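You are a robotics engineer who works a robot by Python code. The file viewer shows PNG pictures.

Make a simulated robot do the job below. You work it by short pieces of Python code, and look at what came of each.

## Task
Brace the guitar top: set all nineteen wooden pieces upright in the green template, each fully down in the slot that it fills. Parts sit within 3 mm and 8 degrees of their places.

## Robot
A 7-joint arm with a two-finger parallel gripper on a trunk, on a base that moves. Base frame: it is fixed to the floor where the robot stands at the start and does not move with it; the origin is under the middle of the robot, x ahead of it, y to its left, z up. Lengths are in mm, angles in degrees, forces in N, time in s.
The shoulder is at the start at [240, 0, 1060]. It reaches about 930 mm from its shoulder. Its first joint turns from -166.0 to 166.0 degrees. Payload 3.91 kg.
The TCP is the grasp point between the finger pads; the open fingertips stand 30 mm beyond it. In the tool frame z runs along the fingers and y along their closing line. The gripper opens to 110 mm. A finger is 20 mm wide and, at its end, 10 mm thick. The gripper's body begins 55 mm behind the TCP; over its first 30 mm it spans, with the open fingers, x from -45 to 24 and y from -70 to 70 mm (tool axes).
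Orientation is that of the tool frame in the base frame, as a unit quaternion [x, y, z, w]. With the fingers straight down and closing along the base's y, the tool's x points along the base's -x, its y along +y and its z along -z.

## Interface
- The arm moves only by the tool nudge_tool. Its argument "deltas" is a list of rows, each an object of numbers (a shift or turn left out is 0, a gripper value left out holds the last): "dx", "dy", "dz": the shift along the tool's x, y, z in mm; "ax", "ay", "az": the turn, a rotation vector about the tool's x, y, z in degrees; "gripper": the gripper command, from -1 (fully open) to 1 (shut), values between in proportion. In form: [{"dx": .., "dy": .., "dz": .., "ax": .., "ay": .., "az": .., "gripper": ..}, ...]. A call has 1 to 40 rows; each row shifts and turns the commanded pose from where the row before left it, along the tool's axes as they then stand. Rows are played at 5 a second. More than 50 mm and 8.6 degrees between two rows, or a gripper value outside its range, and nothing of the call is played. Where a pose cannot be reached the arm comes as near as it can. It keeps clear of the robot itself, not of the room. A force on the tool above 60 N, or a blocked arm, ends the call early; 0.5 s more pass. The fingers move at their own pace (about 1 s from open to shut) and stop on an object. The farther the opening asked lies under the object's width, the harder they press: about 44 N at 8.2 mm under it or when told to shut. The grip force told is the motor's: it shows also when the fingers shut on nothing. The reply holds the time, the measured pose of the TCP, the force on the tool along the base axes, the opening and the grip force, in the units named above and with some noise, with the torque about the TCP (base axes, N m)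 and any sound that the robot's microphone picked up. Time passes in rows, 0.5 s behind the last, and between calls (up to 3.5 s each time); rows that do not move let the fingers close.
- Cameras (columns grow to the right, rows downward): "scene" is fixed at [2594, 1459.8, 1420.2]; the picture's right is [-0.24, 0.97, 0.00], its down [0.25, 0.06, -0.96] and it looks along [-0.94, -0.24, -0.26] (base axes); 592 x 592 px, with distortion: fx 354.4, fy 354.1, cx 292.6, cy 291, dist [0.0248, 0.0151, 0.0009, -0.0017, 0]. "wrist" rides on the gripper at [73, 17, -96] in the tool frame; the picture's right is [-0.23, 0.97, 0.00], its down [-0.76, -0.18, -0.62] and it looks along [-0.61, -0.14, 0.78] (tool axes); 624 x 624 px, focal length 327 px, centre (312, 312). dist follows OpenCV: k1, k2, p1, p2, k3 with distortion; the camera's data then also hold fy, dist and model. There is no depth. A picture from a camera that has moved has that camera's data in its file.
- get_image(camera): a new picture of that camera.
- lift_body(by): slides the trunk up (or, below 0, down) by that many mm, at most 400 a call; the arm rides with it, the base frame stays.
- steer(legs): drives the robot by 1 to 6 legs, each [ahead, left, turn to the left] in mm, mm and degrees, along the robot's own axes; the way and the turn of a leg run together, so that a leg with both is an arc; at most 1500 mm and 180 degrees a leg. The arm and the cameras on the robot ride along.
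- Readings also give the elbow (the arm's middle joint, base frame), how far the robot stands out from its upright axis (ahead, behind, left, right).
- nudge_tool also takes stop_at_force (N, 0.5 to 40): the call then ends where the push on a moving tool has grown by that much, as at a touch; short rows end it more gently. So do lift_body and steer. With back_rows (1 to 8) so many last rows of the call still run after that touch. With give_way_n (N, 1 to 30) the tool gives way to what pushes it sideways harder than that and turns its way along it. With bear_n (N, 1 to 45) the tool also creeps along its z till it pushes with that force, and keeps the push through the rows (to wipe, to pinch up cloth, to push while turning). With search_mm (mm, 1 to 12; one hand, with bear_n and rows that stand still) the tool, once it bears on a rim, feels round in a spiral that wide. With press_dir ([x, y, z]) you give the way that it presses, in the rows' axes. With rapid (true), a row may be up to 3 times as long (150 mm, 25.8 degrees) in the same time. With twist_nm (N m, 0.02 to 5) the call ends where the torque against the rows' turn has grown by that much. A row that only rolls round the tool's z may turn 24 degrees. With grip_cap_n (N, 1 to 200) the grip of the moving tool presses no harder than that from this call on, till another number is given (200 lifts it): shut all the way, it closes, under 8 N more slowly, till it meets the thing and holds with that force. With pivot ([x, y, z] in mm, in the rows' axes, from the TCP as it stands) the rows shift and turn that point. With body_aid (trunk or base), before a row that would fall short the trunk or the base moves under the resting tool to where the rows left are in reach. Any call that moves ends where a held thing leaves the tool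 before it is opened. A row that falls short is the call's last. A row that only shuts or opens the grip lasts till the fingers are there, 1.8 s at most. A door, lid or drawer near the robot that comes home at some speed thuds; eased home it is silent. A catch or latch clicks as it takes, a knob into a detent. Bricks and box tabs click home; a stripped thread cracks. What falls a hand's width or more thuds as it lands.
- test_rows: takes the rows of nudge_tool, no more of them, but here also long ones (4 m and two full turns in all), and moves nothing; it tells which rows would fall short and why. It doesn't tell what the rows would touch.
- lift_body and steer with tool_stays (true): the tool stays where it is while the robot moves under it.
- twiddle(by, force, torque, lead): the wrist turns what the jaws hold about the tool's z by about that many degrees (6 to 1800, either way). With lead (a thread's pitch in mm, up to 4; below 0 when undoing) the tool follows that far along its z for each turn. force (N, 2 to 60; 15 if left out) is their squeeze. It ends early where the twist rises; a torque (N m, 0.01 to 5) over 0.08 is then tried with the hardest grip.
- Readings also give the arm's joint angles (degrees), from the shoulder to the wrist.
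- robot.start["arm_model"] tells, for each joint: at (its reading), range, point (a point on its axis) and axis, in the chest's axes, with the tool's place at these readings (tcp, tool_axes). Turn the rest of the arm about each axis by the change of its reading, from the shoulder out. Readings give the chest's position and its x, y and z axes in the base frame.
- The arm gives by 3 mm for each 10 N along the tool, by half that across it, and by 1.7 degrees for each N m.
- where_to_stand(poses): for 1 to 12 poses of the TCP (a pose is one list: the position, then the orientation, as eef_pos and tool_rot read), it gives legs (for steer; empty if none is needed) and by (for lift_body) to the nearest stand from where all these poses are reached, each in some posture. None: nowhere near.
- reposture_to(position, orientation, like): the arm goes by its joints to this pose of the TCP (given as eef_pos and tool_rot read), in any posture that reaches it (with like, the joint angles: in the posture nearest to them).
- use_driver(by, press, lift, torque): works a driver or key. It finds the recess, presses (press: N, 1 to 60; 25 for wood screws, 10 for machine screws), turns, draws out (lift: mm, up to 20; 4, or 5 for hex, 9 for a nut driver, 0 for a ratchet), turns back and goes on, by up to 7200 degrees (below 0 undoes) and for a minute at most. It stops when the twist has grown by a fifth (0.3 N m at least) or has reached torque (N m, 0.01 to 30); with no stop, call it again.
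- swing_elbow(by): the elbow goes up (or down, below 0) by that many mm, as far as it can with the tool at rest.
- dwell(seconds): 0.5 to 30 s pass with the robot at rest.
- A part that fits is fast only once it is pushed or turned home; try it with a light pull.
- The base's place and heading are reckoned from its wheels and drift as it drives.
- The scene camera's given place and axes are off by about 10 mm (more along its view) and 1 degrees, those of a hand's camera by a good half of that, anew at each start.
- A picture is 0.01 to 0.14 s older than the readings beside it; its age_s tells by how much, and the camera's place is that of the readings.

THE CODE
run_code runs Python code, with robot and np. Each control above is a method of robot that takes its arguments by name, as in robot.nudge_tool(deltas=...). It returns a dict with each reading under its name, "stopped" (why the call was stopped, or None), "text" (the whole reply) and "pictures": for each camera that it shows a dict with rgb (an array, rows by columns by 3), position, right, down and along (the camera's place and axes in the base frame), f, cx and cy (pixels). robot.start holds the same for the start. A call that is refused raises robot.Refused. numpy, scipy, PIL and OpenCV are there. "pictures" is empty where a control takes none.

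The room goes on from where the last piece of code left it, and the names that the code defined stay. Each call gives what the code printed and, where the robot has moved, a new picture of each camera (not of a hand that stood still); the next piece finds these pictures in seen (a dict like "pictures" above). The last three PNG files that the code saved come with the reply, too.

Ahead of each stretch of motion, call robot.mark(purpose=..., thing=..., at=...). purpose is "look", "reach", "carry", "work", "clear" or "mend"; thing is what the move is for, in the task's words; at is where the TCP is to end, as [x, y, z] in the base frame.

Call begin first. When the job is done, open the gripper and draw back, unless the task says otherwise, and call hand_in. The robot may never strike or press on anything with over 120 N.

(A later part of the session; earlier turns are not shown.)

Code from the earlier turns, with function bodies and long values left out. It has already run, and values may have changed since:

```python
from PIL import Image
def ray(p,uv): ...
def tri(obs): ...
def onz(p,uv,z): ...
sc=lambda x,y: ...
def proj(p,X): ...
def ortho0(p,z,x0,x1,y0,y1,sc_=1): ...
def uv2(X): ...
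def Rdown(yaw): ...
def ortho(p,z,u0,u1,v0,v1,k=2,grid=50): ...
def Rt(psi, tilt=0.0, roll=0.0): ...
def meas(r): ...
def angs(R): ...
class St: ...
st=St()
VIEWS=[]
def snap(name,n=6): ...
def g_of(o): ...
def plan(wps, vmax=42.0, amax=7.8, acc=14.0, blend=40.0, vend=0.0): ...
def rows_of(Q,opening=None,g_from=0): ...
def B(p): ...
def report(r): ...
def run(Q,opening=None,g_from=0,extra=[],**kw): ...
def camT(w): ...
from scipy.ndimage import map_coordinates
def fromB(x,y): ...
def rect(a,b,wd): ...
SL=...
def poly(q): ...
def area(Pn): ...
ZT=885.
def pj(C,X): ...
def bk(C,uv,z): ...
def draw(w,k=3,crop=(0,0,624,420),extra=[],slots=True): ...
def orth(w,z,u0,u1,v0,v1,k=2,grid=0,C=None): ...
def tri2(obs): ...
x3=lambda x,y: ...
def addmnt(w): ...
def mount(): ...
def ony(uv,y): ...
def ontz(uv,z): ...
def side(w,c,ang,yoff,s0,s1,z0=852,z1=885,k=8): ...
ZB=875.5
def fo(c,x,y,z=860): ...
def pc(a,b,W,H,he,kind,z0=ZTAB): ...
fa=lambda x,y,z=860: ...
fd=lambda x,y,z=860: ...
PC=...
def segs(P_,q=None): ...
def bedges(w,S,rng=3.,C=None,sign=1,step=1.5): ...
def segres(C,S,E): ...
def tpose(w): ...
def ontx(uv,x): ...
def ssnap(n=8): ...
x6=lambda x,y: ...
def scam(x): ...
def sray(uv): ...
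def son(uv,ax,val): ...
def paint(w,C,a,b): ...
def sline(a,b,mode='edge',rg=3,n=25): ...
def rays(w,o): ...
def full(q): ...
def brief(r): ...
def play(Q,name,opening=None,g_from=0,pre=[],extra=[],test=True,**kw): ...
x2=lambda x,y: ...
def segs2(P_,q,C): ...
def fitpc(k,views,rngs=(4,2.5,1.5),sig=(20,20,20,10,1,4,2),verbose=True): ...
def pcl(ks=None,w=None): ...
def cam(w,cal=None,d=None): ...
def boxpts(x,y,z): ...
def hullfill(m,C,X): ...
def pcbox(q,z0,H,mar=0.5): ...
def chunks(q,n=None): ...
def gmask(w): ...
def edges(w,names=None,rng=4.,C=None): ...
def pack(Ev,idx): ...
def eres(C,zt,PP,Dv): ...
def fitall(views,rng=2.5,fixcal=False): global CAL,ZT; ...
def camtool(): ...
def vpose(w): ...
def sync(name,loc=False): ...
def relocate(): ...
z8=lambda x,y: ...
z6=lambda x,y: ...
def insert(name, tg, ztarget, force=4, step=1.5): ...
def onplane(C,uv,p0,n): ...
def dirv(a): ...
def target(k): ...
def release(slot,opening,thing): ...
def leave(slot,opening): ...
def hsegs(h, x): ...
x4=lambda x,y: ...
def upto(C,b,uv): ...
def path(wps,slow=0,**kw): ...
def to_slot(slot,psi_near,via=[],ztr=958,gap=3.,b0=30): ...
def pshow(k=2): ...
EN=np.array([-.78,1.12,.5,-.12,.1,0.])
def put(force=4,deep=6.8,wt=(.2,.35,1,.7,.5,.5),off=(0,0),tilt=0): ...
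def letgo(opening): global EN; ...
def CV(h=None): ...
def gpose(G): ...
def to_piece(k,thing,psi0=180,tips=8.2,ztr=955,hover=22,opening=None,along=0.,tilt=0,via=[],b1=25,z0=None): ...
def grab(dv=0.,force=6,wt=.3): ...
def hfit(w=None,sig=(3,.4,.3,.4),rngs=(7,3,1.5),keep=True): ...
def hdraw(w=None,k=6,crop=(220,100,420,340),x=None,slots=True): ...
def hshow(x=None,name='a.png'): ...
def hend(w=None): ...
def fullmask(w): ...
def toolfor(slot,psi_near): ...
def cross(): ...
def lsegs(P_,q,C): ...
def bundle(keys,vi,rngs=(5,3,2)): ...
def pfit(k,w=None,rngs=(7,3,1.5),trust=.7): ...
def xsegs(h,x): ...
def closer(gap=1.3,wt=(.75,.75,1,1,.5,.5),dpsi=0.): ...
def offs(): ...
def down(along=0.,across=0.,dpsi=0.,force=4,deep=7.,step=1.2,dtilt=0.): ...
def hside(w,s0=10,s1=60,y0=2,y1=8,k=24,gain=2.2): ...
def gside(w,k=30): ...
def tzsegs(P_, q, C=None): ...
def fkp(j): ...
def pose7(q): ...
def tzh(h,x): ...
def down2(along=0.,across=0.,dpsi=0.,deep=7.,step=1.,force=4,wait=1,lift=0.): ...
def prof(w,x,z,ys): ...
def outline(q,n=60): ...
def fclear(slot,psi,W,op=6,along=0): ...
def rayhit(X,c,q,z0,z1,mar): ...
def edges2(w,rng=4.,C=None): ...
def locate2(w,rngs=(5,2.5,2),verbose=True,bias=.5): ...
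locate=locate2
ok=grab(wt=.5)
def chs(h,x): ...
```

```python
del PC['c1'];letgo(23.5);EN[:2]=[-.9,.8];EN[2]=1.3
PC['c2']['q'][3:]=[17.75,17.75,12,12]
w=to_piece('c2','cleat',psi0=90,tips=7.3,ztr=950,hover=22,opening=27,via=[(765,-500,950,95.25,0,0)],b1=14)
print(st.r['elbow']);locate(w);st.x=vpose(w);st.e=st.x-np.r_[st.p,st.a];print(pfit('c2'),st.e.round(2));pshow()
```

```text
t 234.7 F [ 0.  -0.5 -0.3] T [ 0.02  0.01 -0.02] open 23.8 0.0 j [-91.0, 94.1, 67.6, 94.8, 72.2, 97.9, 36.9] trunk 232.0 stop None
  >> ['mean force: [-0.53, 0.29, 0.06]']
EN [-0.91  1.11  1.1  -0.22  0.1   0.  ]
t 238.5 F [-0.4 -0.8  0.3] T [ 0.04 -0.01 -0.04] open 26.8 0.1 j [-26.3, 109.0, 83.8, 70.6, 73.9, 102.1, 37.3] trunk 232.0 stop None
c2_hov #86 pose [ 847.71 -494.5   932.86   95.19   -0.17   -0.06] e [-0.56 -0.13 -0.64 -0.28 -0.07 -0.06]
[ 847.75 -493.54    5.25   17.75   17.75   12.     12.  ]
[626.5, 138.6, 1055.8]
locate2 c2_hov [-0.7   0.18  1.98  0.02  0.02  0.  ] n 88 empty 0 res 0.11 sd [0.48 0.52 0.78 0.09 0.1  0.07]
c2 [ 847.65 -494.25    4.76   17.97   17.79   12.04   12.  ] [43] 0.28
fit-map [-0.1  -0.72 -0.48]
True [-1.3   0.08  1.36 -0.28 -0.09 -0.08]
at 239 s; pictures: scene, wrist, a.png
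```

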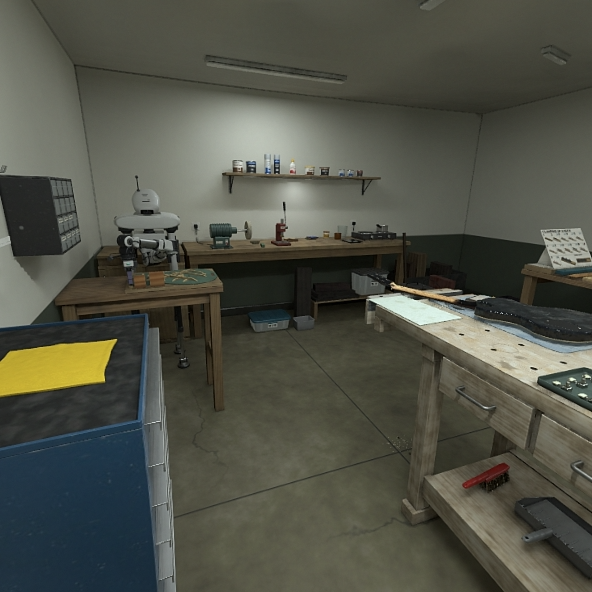

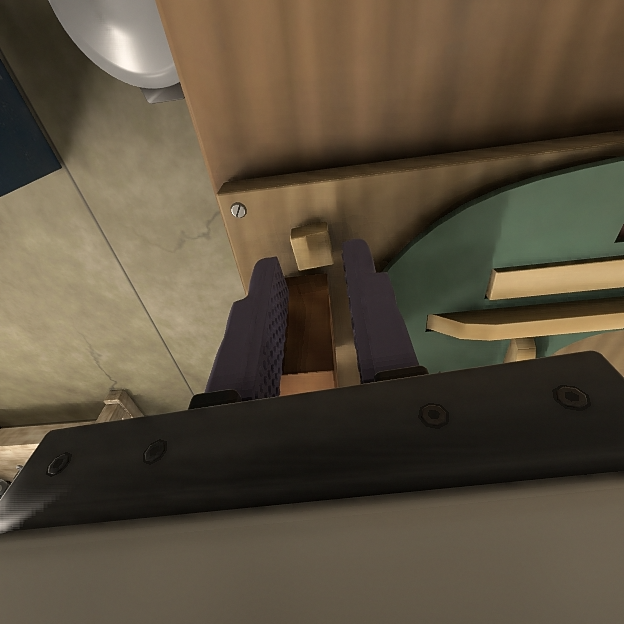

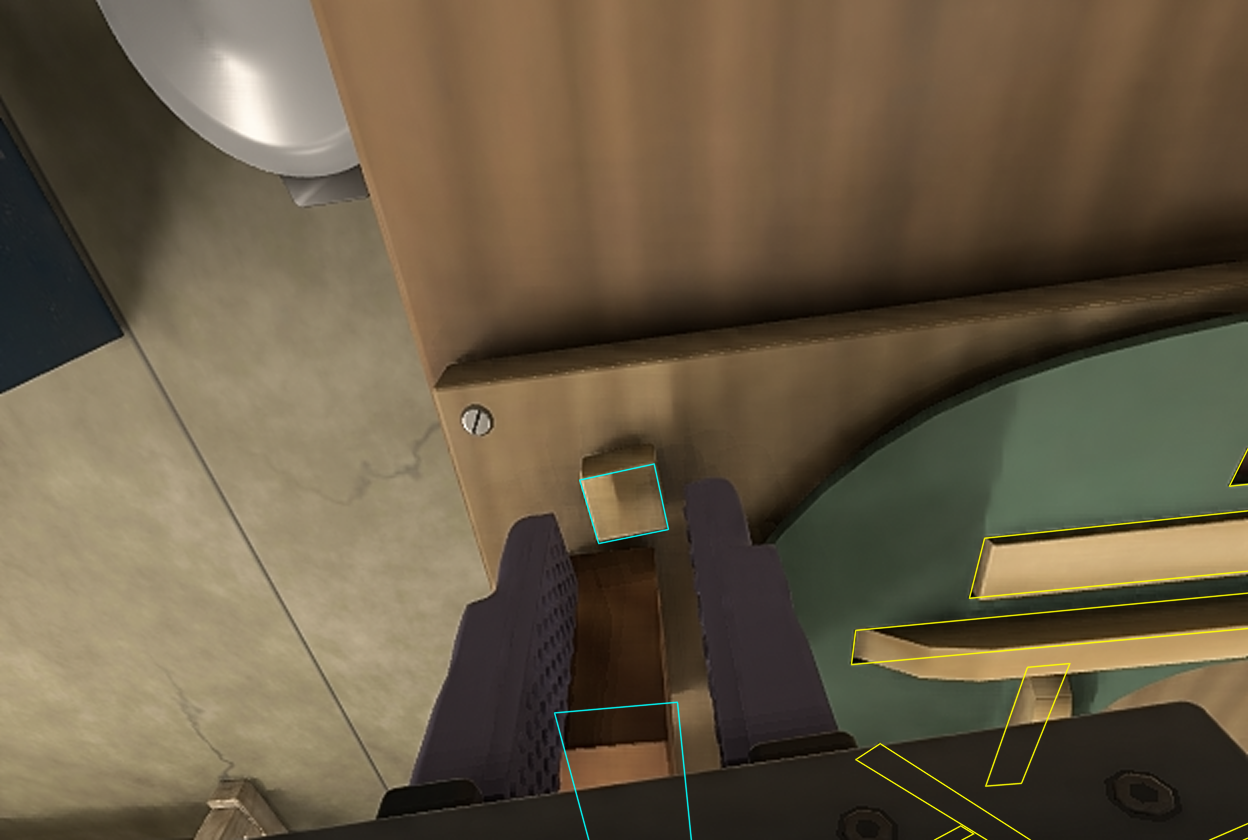

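```python
C=cam(st.w);ft=bk(C,np.array([[575,555],[654,547]])/2-.25,ZB);print(ft.round(1))
for z in(943,945.5,948): print(z,bk(C,np.array([[568,748],[664,741]])/2-.25,z).round(1).tolist())
if ft[:,1].min()>-477:
    ok=grab(wt=.5,force=4);print(ok);locate(st.w);st.x=vpose(st.w);print(st.x.round(2))
    if ok:
        st.held['tilt']=st.x[4];hend();Image.fromarray(np.hstack([hdraw(k=10,crop=(270,220,360,310)),draw(st.w,10,(270,220,360,310))])).save('a.png')
```

```text
[[ 864.3 -474.   875.5]
 [ 842.4 -473.5  875.5]]
943 [[862.1, -472.1, 943.0], [843.3, -471.5, 943.0]]
945.5 [[861.4, -475.0, 945.5], [843.1, -474.4, 945.5]]
948 [[860.7, -477.8, 948.0], [842.9, -477.2, 948.0]]
t 240.6 F [1.  0.2 0.4] T [-0.01 -0.02 -0.02] open 16.6 44.4 j [-27.0, 107.4, 84.7, 72.7, 74.9, 100.3, 36.5] trunk 232.0 stop None
  >> ['mean force: [0.17, 0.04, 0.22]']
c2_grip #87 pose [ 847.17 -492.47  913.5    95.26   -0.26   -0.02] e [-1.27  1.75  2.03 -0.09 -0.26 -0.06]
zb 37.65
True
locate2 c2_grip [ 0.96  0.18  0.2   0.04 -0.01 -0.01] n 58 empty 0 res 0.46 sd [0.45 0.57 0.62 0.14 0.08 0.08]
[ 848.15 -492.22  913.76   95.25   -0.31   -0.01]
end profile (0 at index 10; face spans 5.94 mm) [44 45 47 48 48 49 49 49 49 53 63 74 79 76 72 70 69 67 66 65 63]
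at 241 s; pictures: scene, wrist, a.png
```

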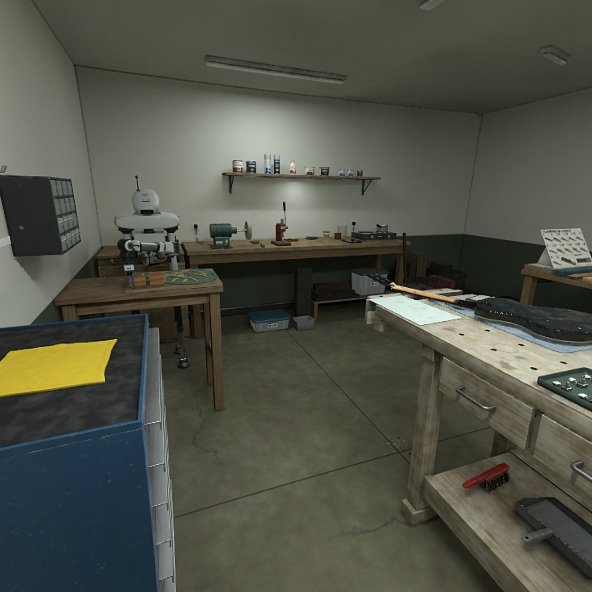

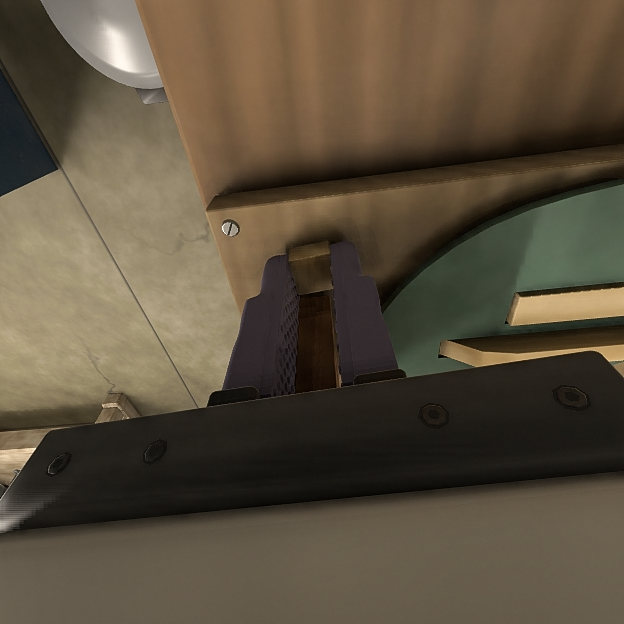

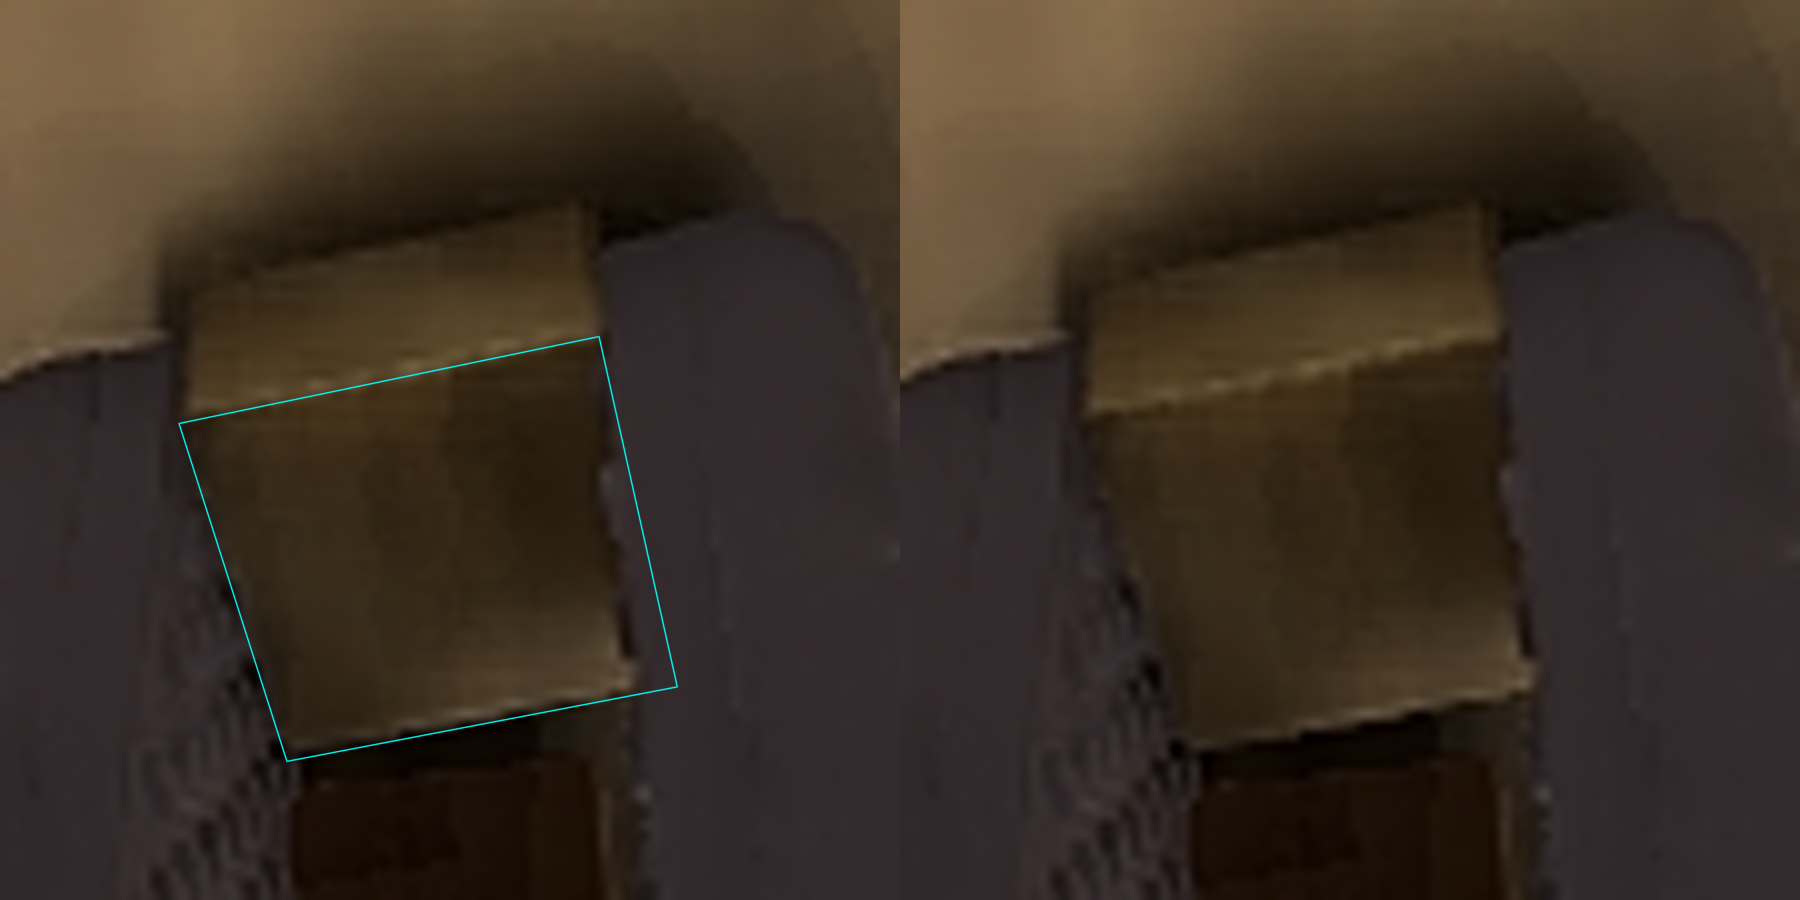

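```python
st.zb=st.held['zb']=37.9;h=st.held;h['tilt']=-.25;C=CV()
def xprof(w,z,xs,ys=(-5,6)):
    g=w['rgb'].astype(float)@np.array([.5,.4,.1]);X,Y=np.meshgrid(xs,np.linspace(*ys,14));uv=pj(CV(),np.stack([X,Y,np.full_like(X,z)],-1));return map_coordinates(g,[uv[...,1],uv[...,0]],order=1).mean(0)
xs=np.arange(7,11.1,.25);print(np.c_[xs,xprof(st.w,h['zb'],xs)].round(1).T)
h['dx']=-.05
to_slot('d2',134,via=[(765,-498,946,95.25,-.25,0)],ztr=946,gap=2.4,b0=24);print(np.c_[xs,xprof(st.w,h['zb'],xs)].round(1).T);offs();Image.fromarray(hdraw(k=10,crop=(270,220,360,310))).save('a.png')
```

```text
[[ 7.   7.2  7.5  7.8  8.   8.2  8.5  8.8  9.   9.2  9.5  9.8 10.  10.2 10.5 10.8 11. ]
 [51.2 50.1 48.8 47.4 46.3 45.6 42.8 35.1 26.9 23.8 25.1 27.5 29.5 30.8 32.1 34.2 36.6]]
t 244.5 F [-0.1 -0.4  0.1] T [-0.01  0.02  0.02] open 16.6 44.1 j [-81.7, 105.8, 73.3, 103.4, 70.4, 102.5, 19.6] trunk 232.0 stop None
locate2 d2_hov [ 0.21 -0.04 -0.13  0.01  0.05  0.04] n 287 empty 38 res 0.27 sd [0.28 0.13 0.16 0.05 0.1  0.04]
d2_hov #88 pose [ 676.35 -166.76  923.9   133.91   -0.57   -0.24] e [-0.99  1.56  1.83 -0.48 -0.22 -0.24]
wanted [ 676.43 -167.53  923.37  134.18   -0.25    0.  ]
[[  7.    7.2   7.5   7.8   8.    8.2   8.5   8.8   9.    9.2   9.5   9.8  10.   10.2  10.5  10.8  11. ]
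 [107.2 105.7 104.3 103.4 104.2 107.3 102.9  78.5  46.   29.1  28.1  29.4  29.5  29.2  28.7  27.9  26.4]]
along -0.61 across -0.47 yaw -0.26 ends [-0.43 -0.51] gap 2.93
at 245 s; pictures: scene, wrist, a.png
```

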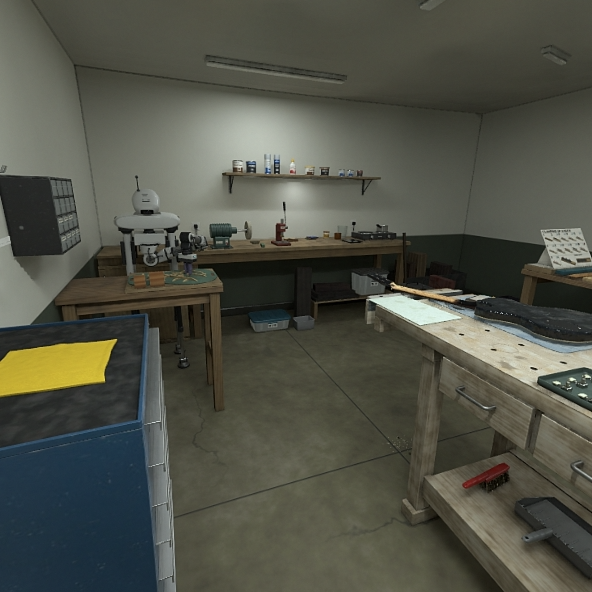

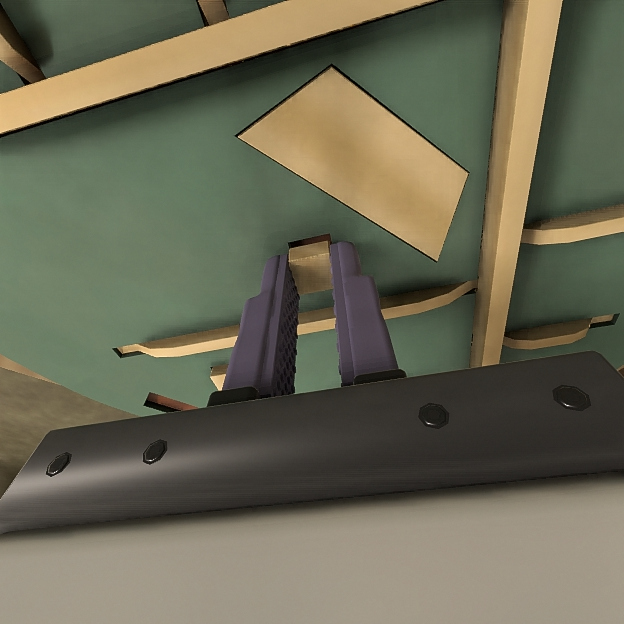

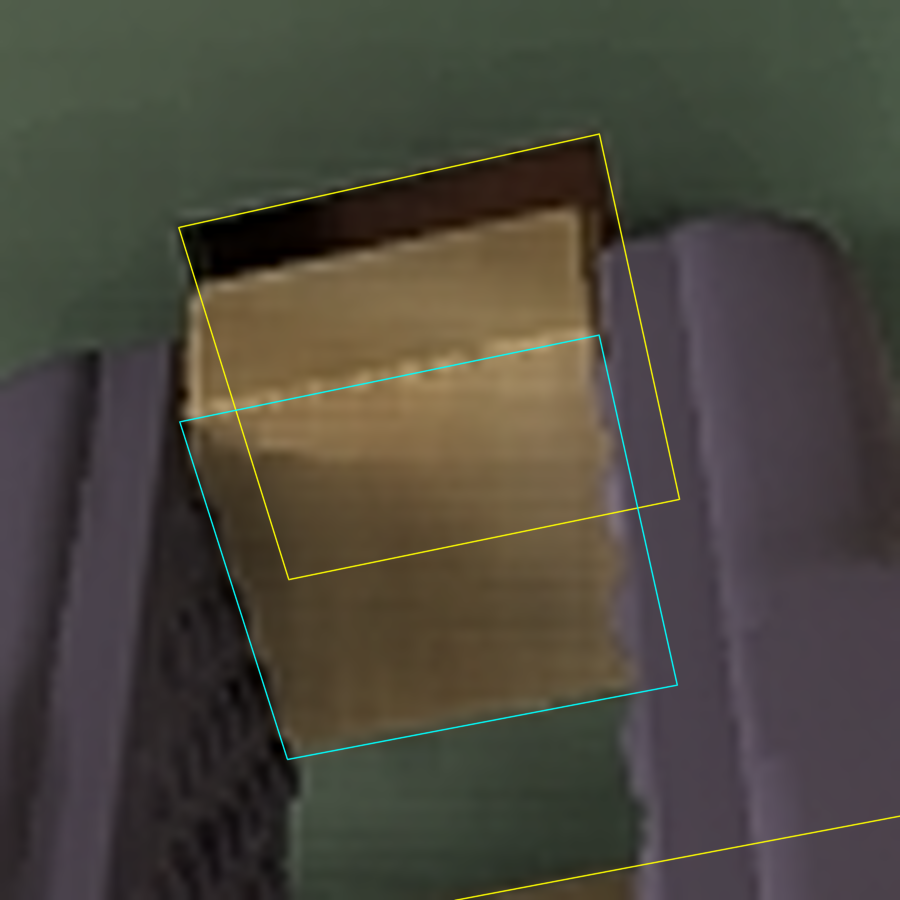

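```python
w=down2(along=.8,across=.2,dpsi=.1,deep=7,step=1.2,force=4,wait=1);Image.fromarray(hdraw(k=10,crop=(270,220,360,310))).save('a.png')
```

```text
t 247.4 F [0.4 0.3 0.1] T [-0.01  0.02  0.  ] open 16.6 43.9 j [-81.7, 105.3, 74.0, 104.0, 71.0, 101.8, 18.9] trunk 232.0 stop stopped in row 10: the force on the tool changed by as much as was asked; the commanded pose now lies on the row's line, as far along as the tool got
  >> ["stopped in row 10: the force on the tool changed by as much as was asked; the commanded pose now lies on the row's line, as far along as the tool got"]
locate2 d2_in [-1.24  0.39  0.19 -0.   -0.01 -0.01] n 234 empty 14 res 0.25 sd [0.18 0.14 0.15 0.05 0.07 0.04]
d2_in #89 pose [ 677.24 -167.44  915.82  134.44   -0.57   -0.23] e [-0.5   1.6   3.68 -0.06 -0.22 -0.23]
along 0.50 across -0.64 yaw 0.26 ends [-0.68 -0.6 ] gap -5.15
at 247 s; pictures: scene, wrist, a.png
```

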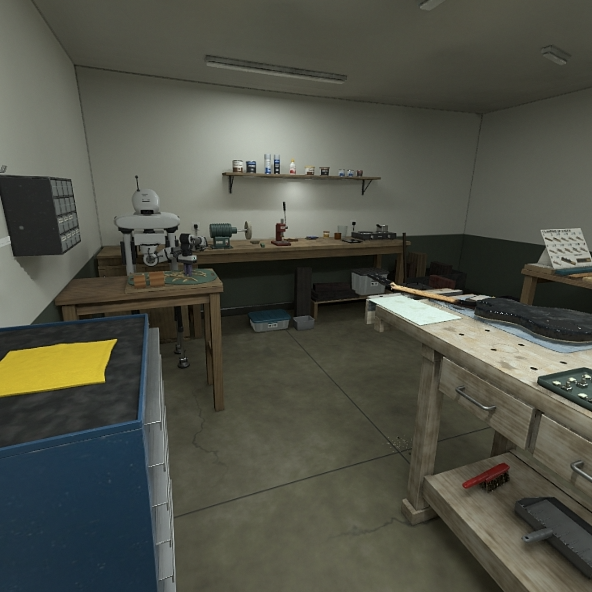

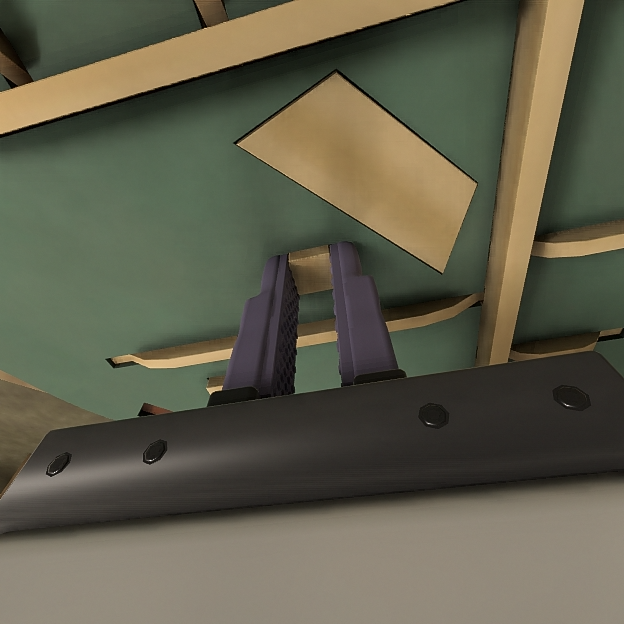

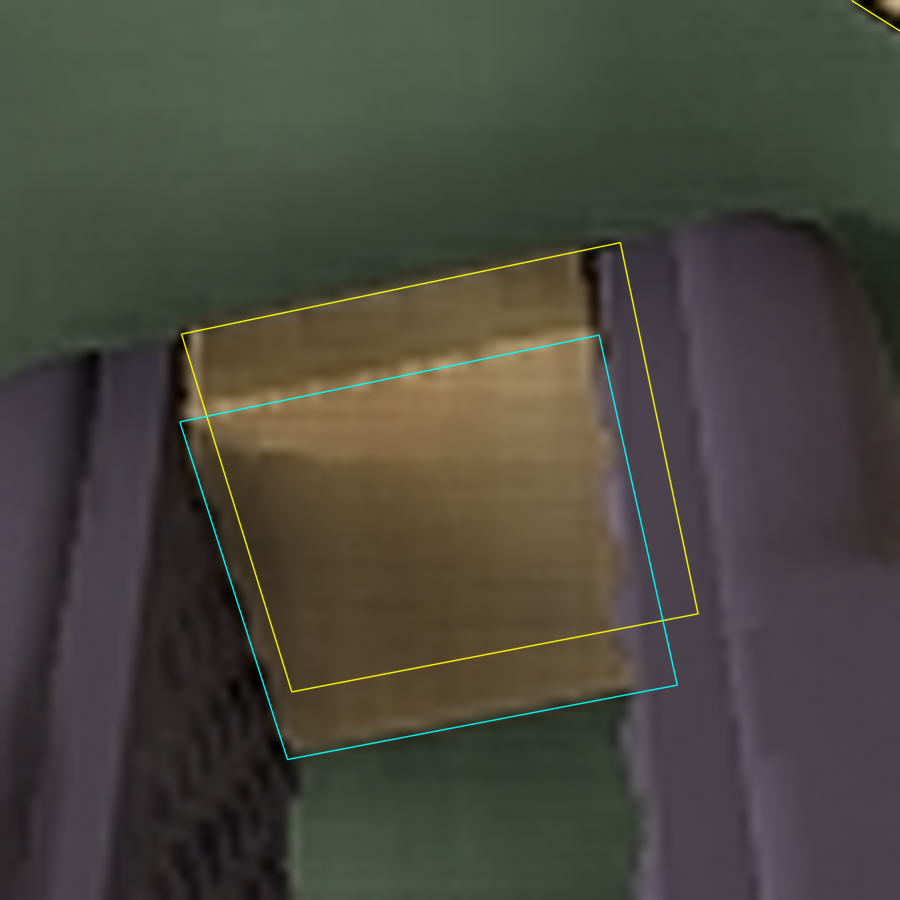

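```python
PC['neck']['q']=np.array([855.5,-445.,-91.,57.8,25.8,70.,70.]);PC['tail']['q']=np.array([855.7,-355.7,-90.,75.6,15.8,84.,84.])
def boxl(k):
    P_=PC[k];X=pcbox(P_['q'],ZB,P_['q'][5],0);o=[]
    for i in range(8):
        for j in range(i):
            if bin(i^j).count('1')==1:o.append((X[[i,j]],(0,255,255)))
    return o
cand=[]
for i,w_ in enumerate(VIEWS):
    n=0
    for k in('neck','tail'):
        uv=pj(cam(w_),pcbox(PC[k]['q'],ZB,PC[k]['q'][5],0));ok=(uv>0).all(1)&(uv<623).all(1)
        n+=sum(not gmask(w_)[int(p[1]),int(p[0])] for p in uv[ok])
    if n>=8:cand.append((n,i,w_['name']))
cand.sort(reverse=True);print(cand)
ims=[]
for n,i,_ in cand[:6]:
    w_=VIEWS[i];uv=pj(cam(w_),np.array([855,-400,915.]));x0=int(np.clip(uv[0]-135,0,624-270));y0=int(np.clip(uv[1]-135,0,624-270))
    ims.append(draw(w_,2,(x0,y0,x0+270,y0+270),extra=boxl('neck')+boxl('tail'),slots=False))
while len(ims)<6: ims.append(np.zeros_like(ims[0]))
Image.fromarray(np.vstack([np.hstack(ims[:3]),np.hstack(ims[3:])])).save('a.png')
```

```text
[(14, 2, 'C'), (8, 10, 'h1_rel')]
at 247 s; pictures: a.png
```

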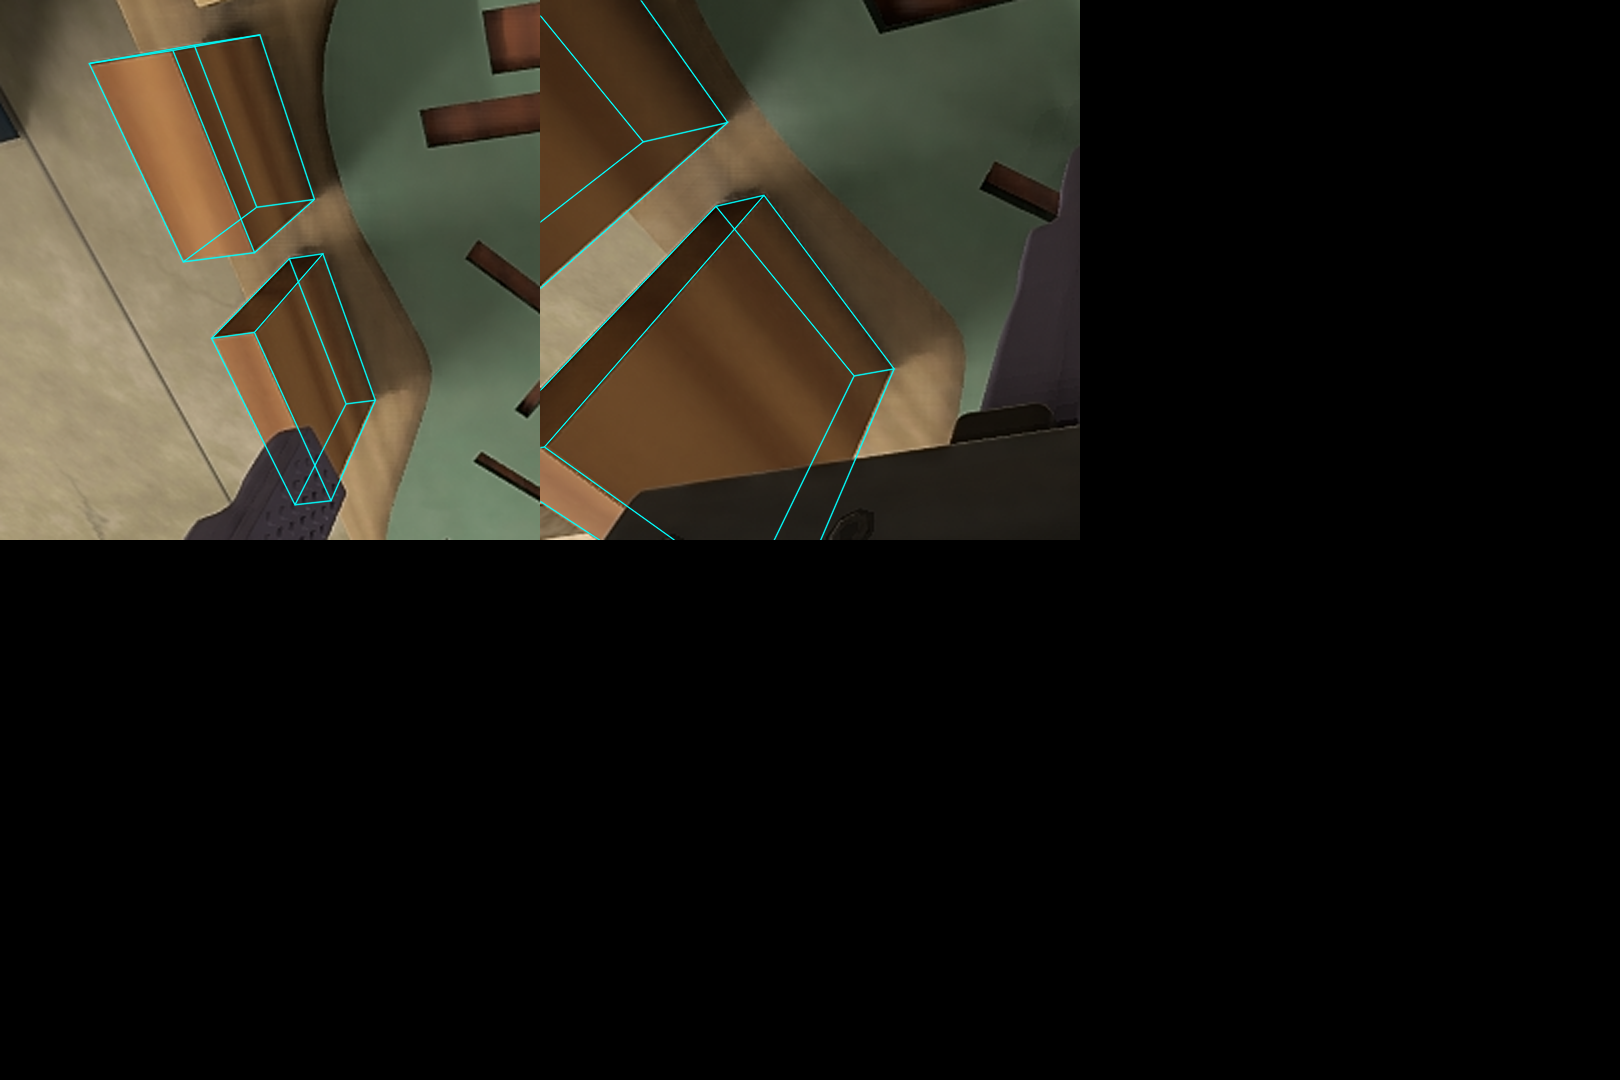

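```python
del PC['c2'];letgo(23.5);EN[:3]=[-.85,1.0,1.4]
w=to_piece('neck','neck block',psi0=180,tips=16,ztr=1004,z0=952,hover=64,opening=37,via=[(765,-310,1004,108,0,0)],b1=14)
print(st.r['elbow']);locate(w);st.x=vpose(w);st.e=st.x-np.r_[st.p,st.a];print(st.e.round(2))
Image.fromarray(draw(w,3,(150,100,480,420),extra=boxl('neck')+boxl('tail'))).save('a.png')
```

```text
t 248.1 F [ 0.1 -0.2  0.3] T [-0.01  0.01  0.01] open 23.7 0.1 j [-81.7, 105.3, 74.0, 104.0, 71.0, 101.8, 18.9] trunk 232.0 stop None
  >> ['mean force: [0.03, 0.04, 0.11]']
EN [-0.72  1.16  1.3  -0.22  0.1   0.  ]
t 251.2 F [ 0.6  0.8 -0.1] T [ 0.    0.02 -0.05] open 36.6 0.1 j [-28.7, 111.6, 80.4, 64.7, 73.9, 107.3, 50.1] trunk 232.0 stop None
neck_hov #90 pose [ 855.54 -445.7   983.89   89.21   -0.1    -0.03] e [-0.43  0.29 -0.21 -0.01 -0.   -0.03]
[ 855.5 -445.   -91.    57.8   25.8   70.    70. ]
[613.7, 139.2, 1074.5]
locate2 neck_hov [-0.33  1.83  0.42 -0.03  0.03 -0.1 ] n 191 empty 4 res 0.42 sd [0.45 0.44 0.53 0.1  0.1  0.11]
[-0.69  2.05  0.17 -0.1   0.02 -0.06]
at 251 s; pictures: scene, wrist, a.png
```

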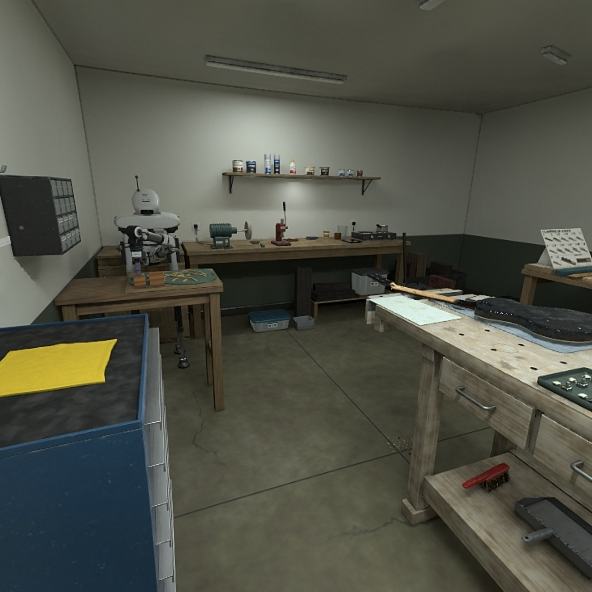

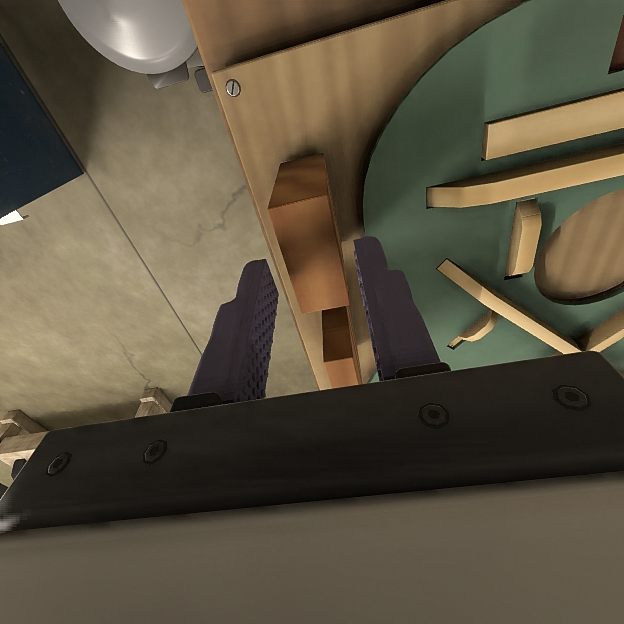

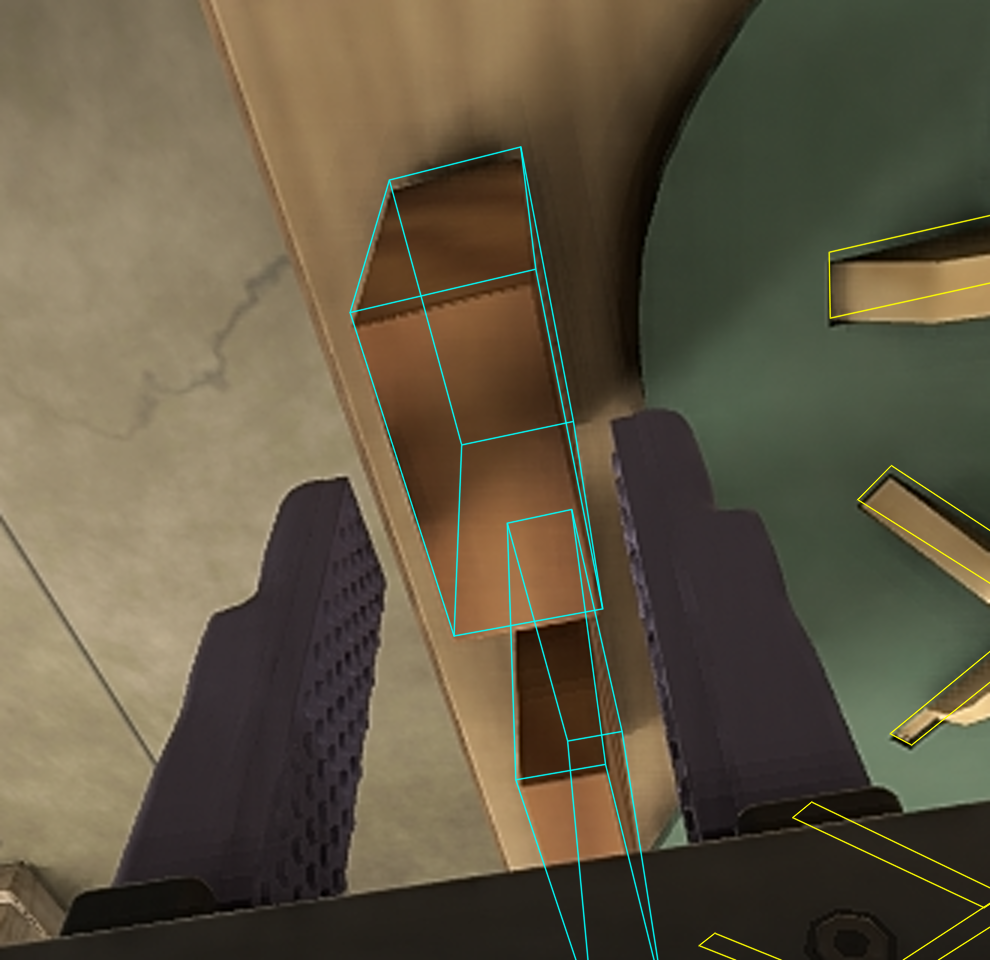

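```python
PC['neck']['q'][1]=-444.6
ok=grab(wt=.2,force=4);print(ok);print(st.x.round(2));locate(st.w);print(vpose(st.w).round(2))
def hbox(h=None,x=None):
    h=h or st.held;x=np.array([h['dx'],h['dy'],h['dpsi'],h['zb']]) if x is None else x
    X=pcbox(np.array([x[0],x[1],x[2],h['L'],h['W']]),0,h['H'],0);X[:,2]=x[3]-X[:,2];return X
def hbdraw(w=None,k=5,crop=(230,150,410,400),slots=True):
    w=w or st.w;C=CV();c,M,f=cam(w);R=M@C[1].T;p=c-R@C[0];X=hbox()@R.T+p
    return draw(w,k,crop,extra=[(X[[i,j]],(0,255,255)) for i in range(8) for j in range(i) if bin(i^j).count('1')==1 and (i&4 or j&4)],slots=slots)
Image.fromarray(np.hstack([hbdraw(slots=False),np.clip(draw(st.w,5,(230,150,410,400),slots=False)*2.,0,255).astype(np.uint8)])).save('a.png')
```

```text
t 255.2 F [0.3 0.3 0.6] T [ 0.02 -0.   -0.02] open 25.8 44.0 j [-31.6, 106.7, 82.6, 72.4, 76.0, 101.9, 47.1] trunk 232.0 stop None
  >> ['mean force: [0.0, 0.03, 0.16]']
neck_grip #91 pose [ 853.16 -445.5   921.22   89.2    -0.03    0.02] e [-2.77  0.3   0.87 -0.    0.05  0.01]
zb 45.86
True
[ 853.16 -445.5   921.22   89.2    -0.03    0.02]
locate2 neck_grip [ 0.92  0.5  -0.8   0.   -0.   -0.01] n 71 empty 0 res 0.15 sd [0.32 0.32 0.47 0.07 0.07 0.07]
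[ 854.11 -445.    920.42   89.18   -0.03    0.03]
at 255 s; pictures: scene, wrist, a.png
```

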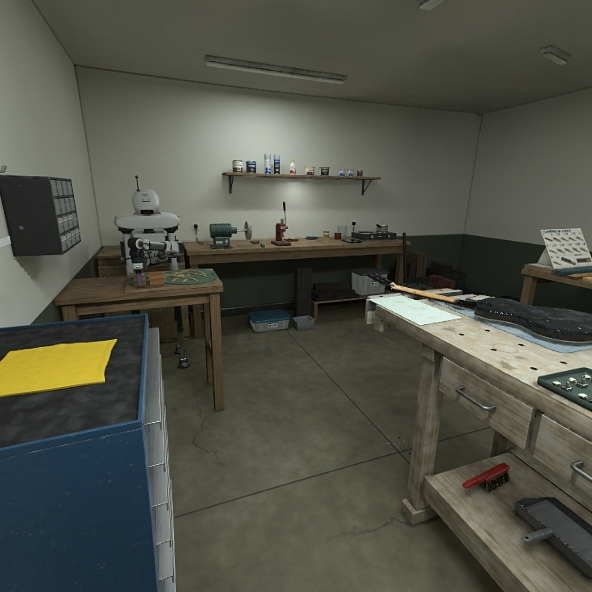

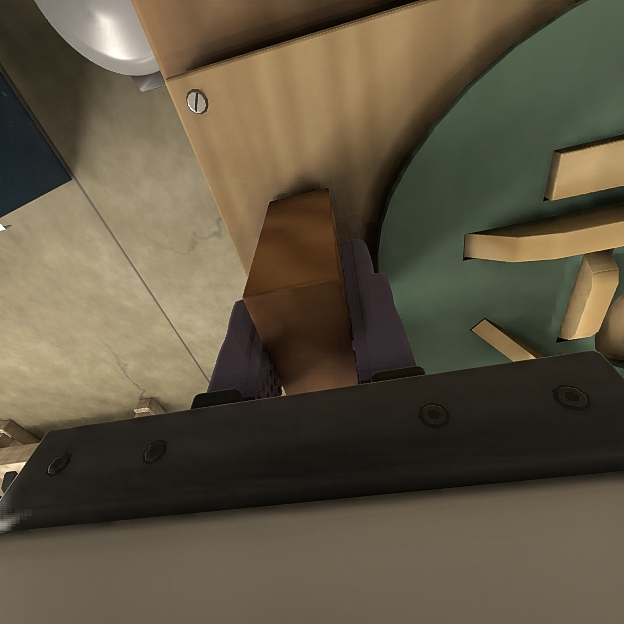

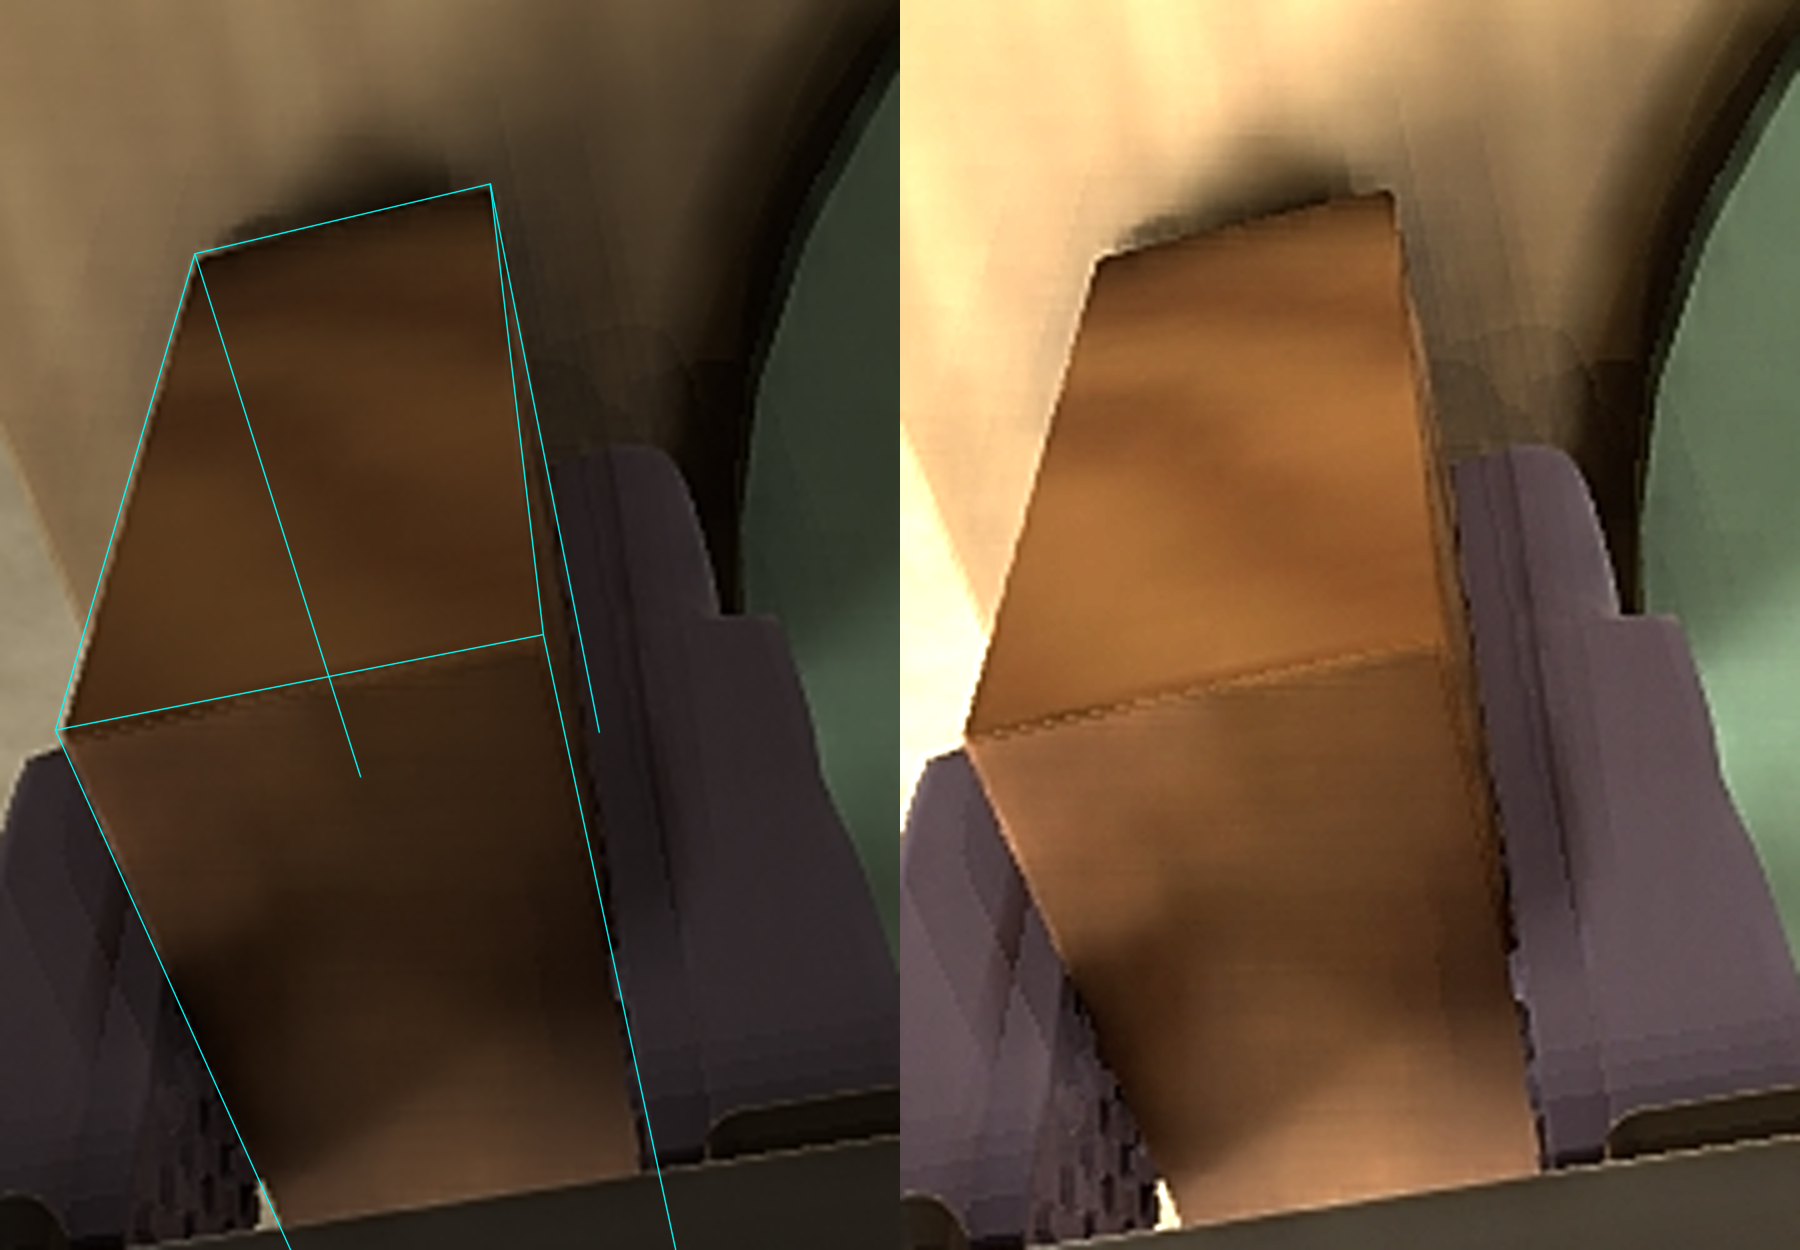

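```python
h=st.held;st.zb=h['zb']=45.5;h['dx']=-.5;h['tilt']=-.03;h['W']=25.9
xs=np.arange(26,31.1,.25);print(np.c_[xs,xprof(st.w,h['zb'],xs,(-10,10))].round(1).T)
to_slot('neck',179,ztr=956,gap=2.5,b0=22);print(np.c_[xs,xprof(st.w,h['zb'],xs,(-10,10))].round(1).T)
def offb():
    # where the held piece's foot is, against its slot, with the tool's lean counted in
    h=st.held;t=SL[st.sl[0]];R=Rt(st.x[3],st.x[4]-h['tilt'],st.x[5]);c=st.x[:3]+R.apply([h['dx'],h['dy'],h['zb']])
    ang=t[2]+180*np.round((st.x[3]-t[2])/180);o=Rt(ang).inv().apply(np.r_[c[:2]-t[:2],0]);print('foot along %.2f across %.2f yaw %.2f gap %.2f'%(o[0],o[1],st.x[3]-h['dpsi']-ang,c[2]-ZT))
offb();Image.fromarray(np.hstack([hbdraw(k=8,crop=(240,160,360,310)),np.clip(draw(st.w,8,(240,160,360,310),slots=False)*1.6,0,255).astype(np.uint8)])).save('a.png')
```

```text
[[26.  26.2 26.5 26.8 27.  27.2 27.5 27.8 28.  28.2 28.5 28.8 29.  29.2 29.5 29.8 30.  30.2 30.5 30.8 31. ]
 [44.6 43.2 41.8 40.5 39.2 37.6 35.7 33.6 31.9 30.3 29.2 30.5 31.5 31.9 33.7 36.  38.4 41.2 45.5 50.  54. ]]
t 259.3 F [ 0.8 -0.4 -1.2] T [ 0.01 -0.03  0.05] open 25.7 43.3 j [-45.3, 110.8, 73.0, 110.7, 64.3, 97.5, -69.7] trunk 232.0 stop None
locate2 neck_hov [ 0.49  1.7  -0.15  0.01 -0.03  0.05] n 156 empty 15 res 0.3 sd [0.28 0.21 0.32 0.07 0.11 0.07]
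neck_hov #92 pose [ 672.71 -488.73  931.11  179.02   -0.16    0.  ] e [-0.61  1.97  1.44 -0.38 -0.03  0.  ]
wanted [ 672.46 -489.69  931.07  179.18   -0.03    0.  ]
[[ 26.   26.2  26.5  26.8  27.   27.2  27.5  27.8  28.   28.2  28.5  28.8  29.   29.2  29.5  29.8  30.   30.2  30.5  30.8  31. ]
 [105.9 105.  104.  103.2 102.6 101.6 100.4  99.1  99.  102.9  95.5  57.3  20.6   7.7  14.2  39.   62.6  65.5  62.3  61.9  62.6]]
foot along 0.13 across -0.97 yaw -0.16 gap 2.55
at 259 s; pictures: scene, wrist, a.png
```

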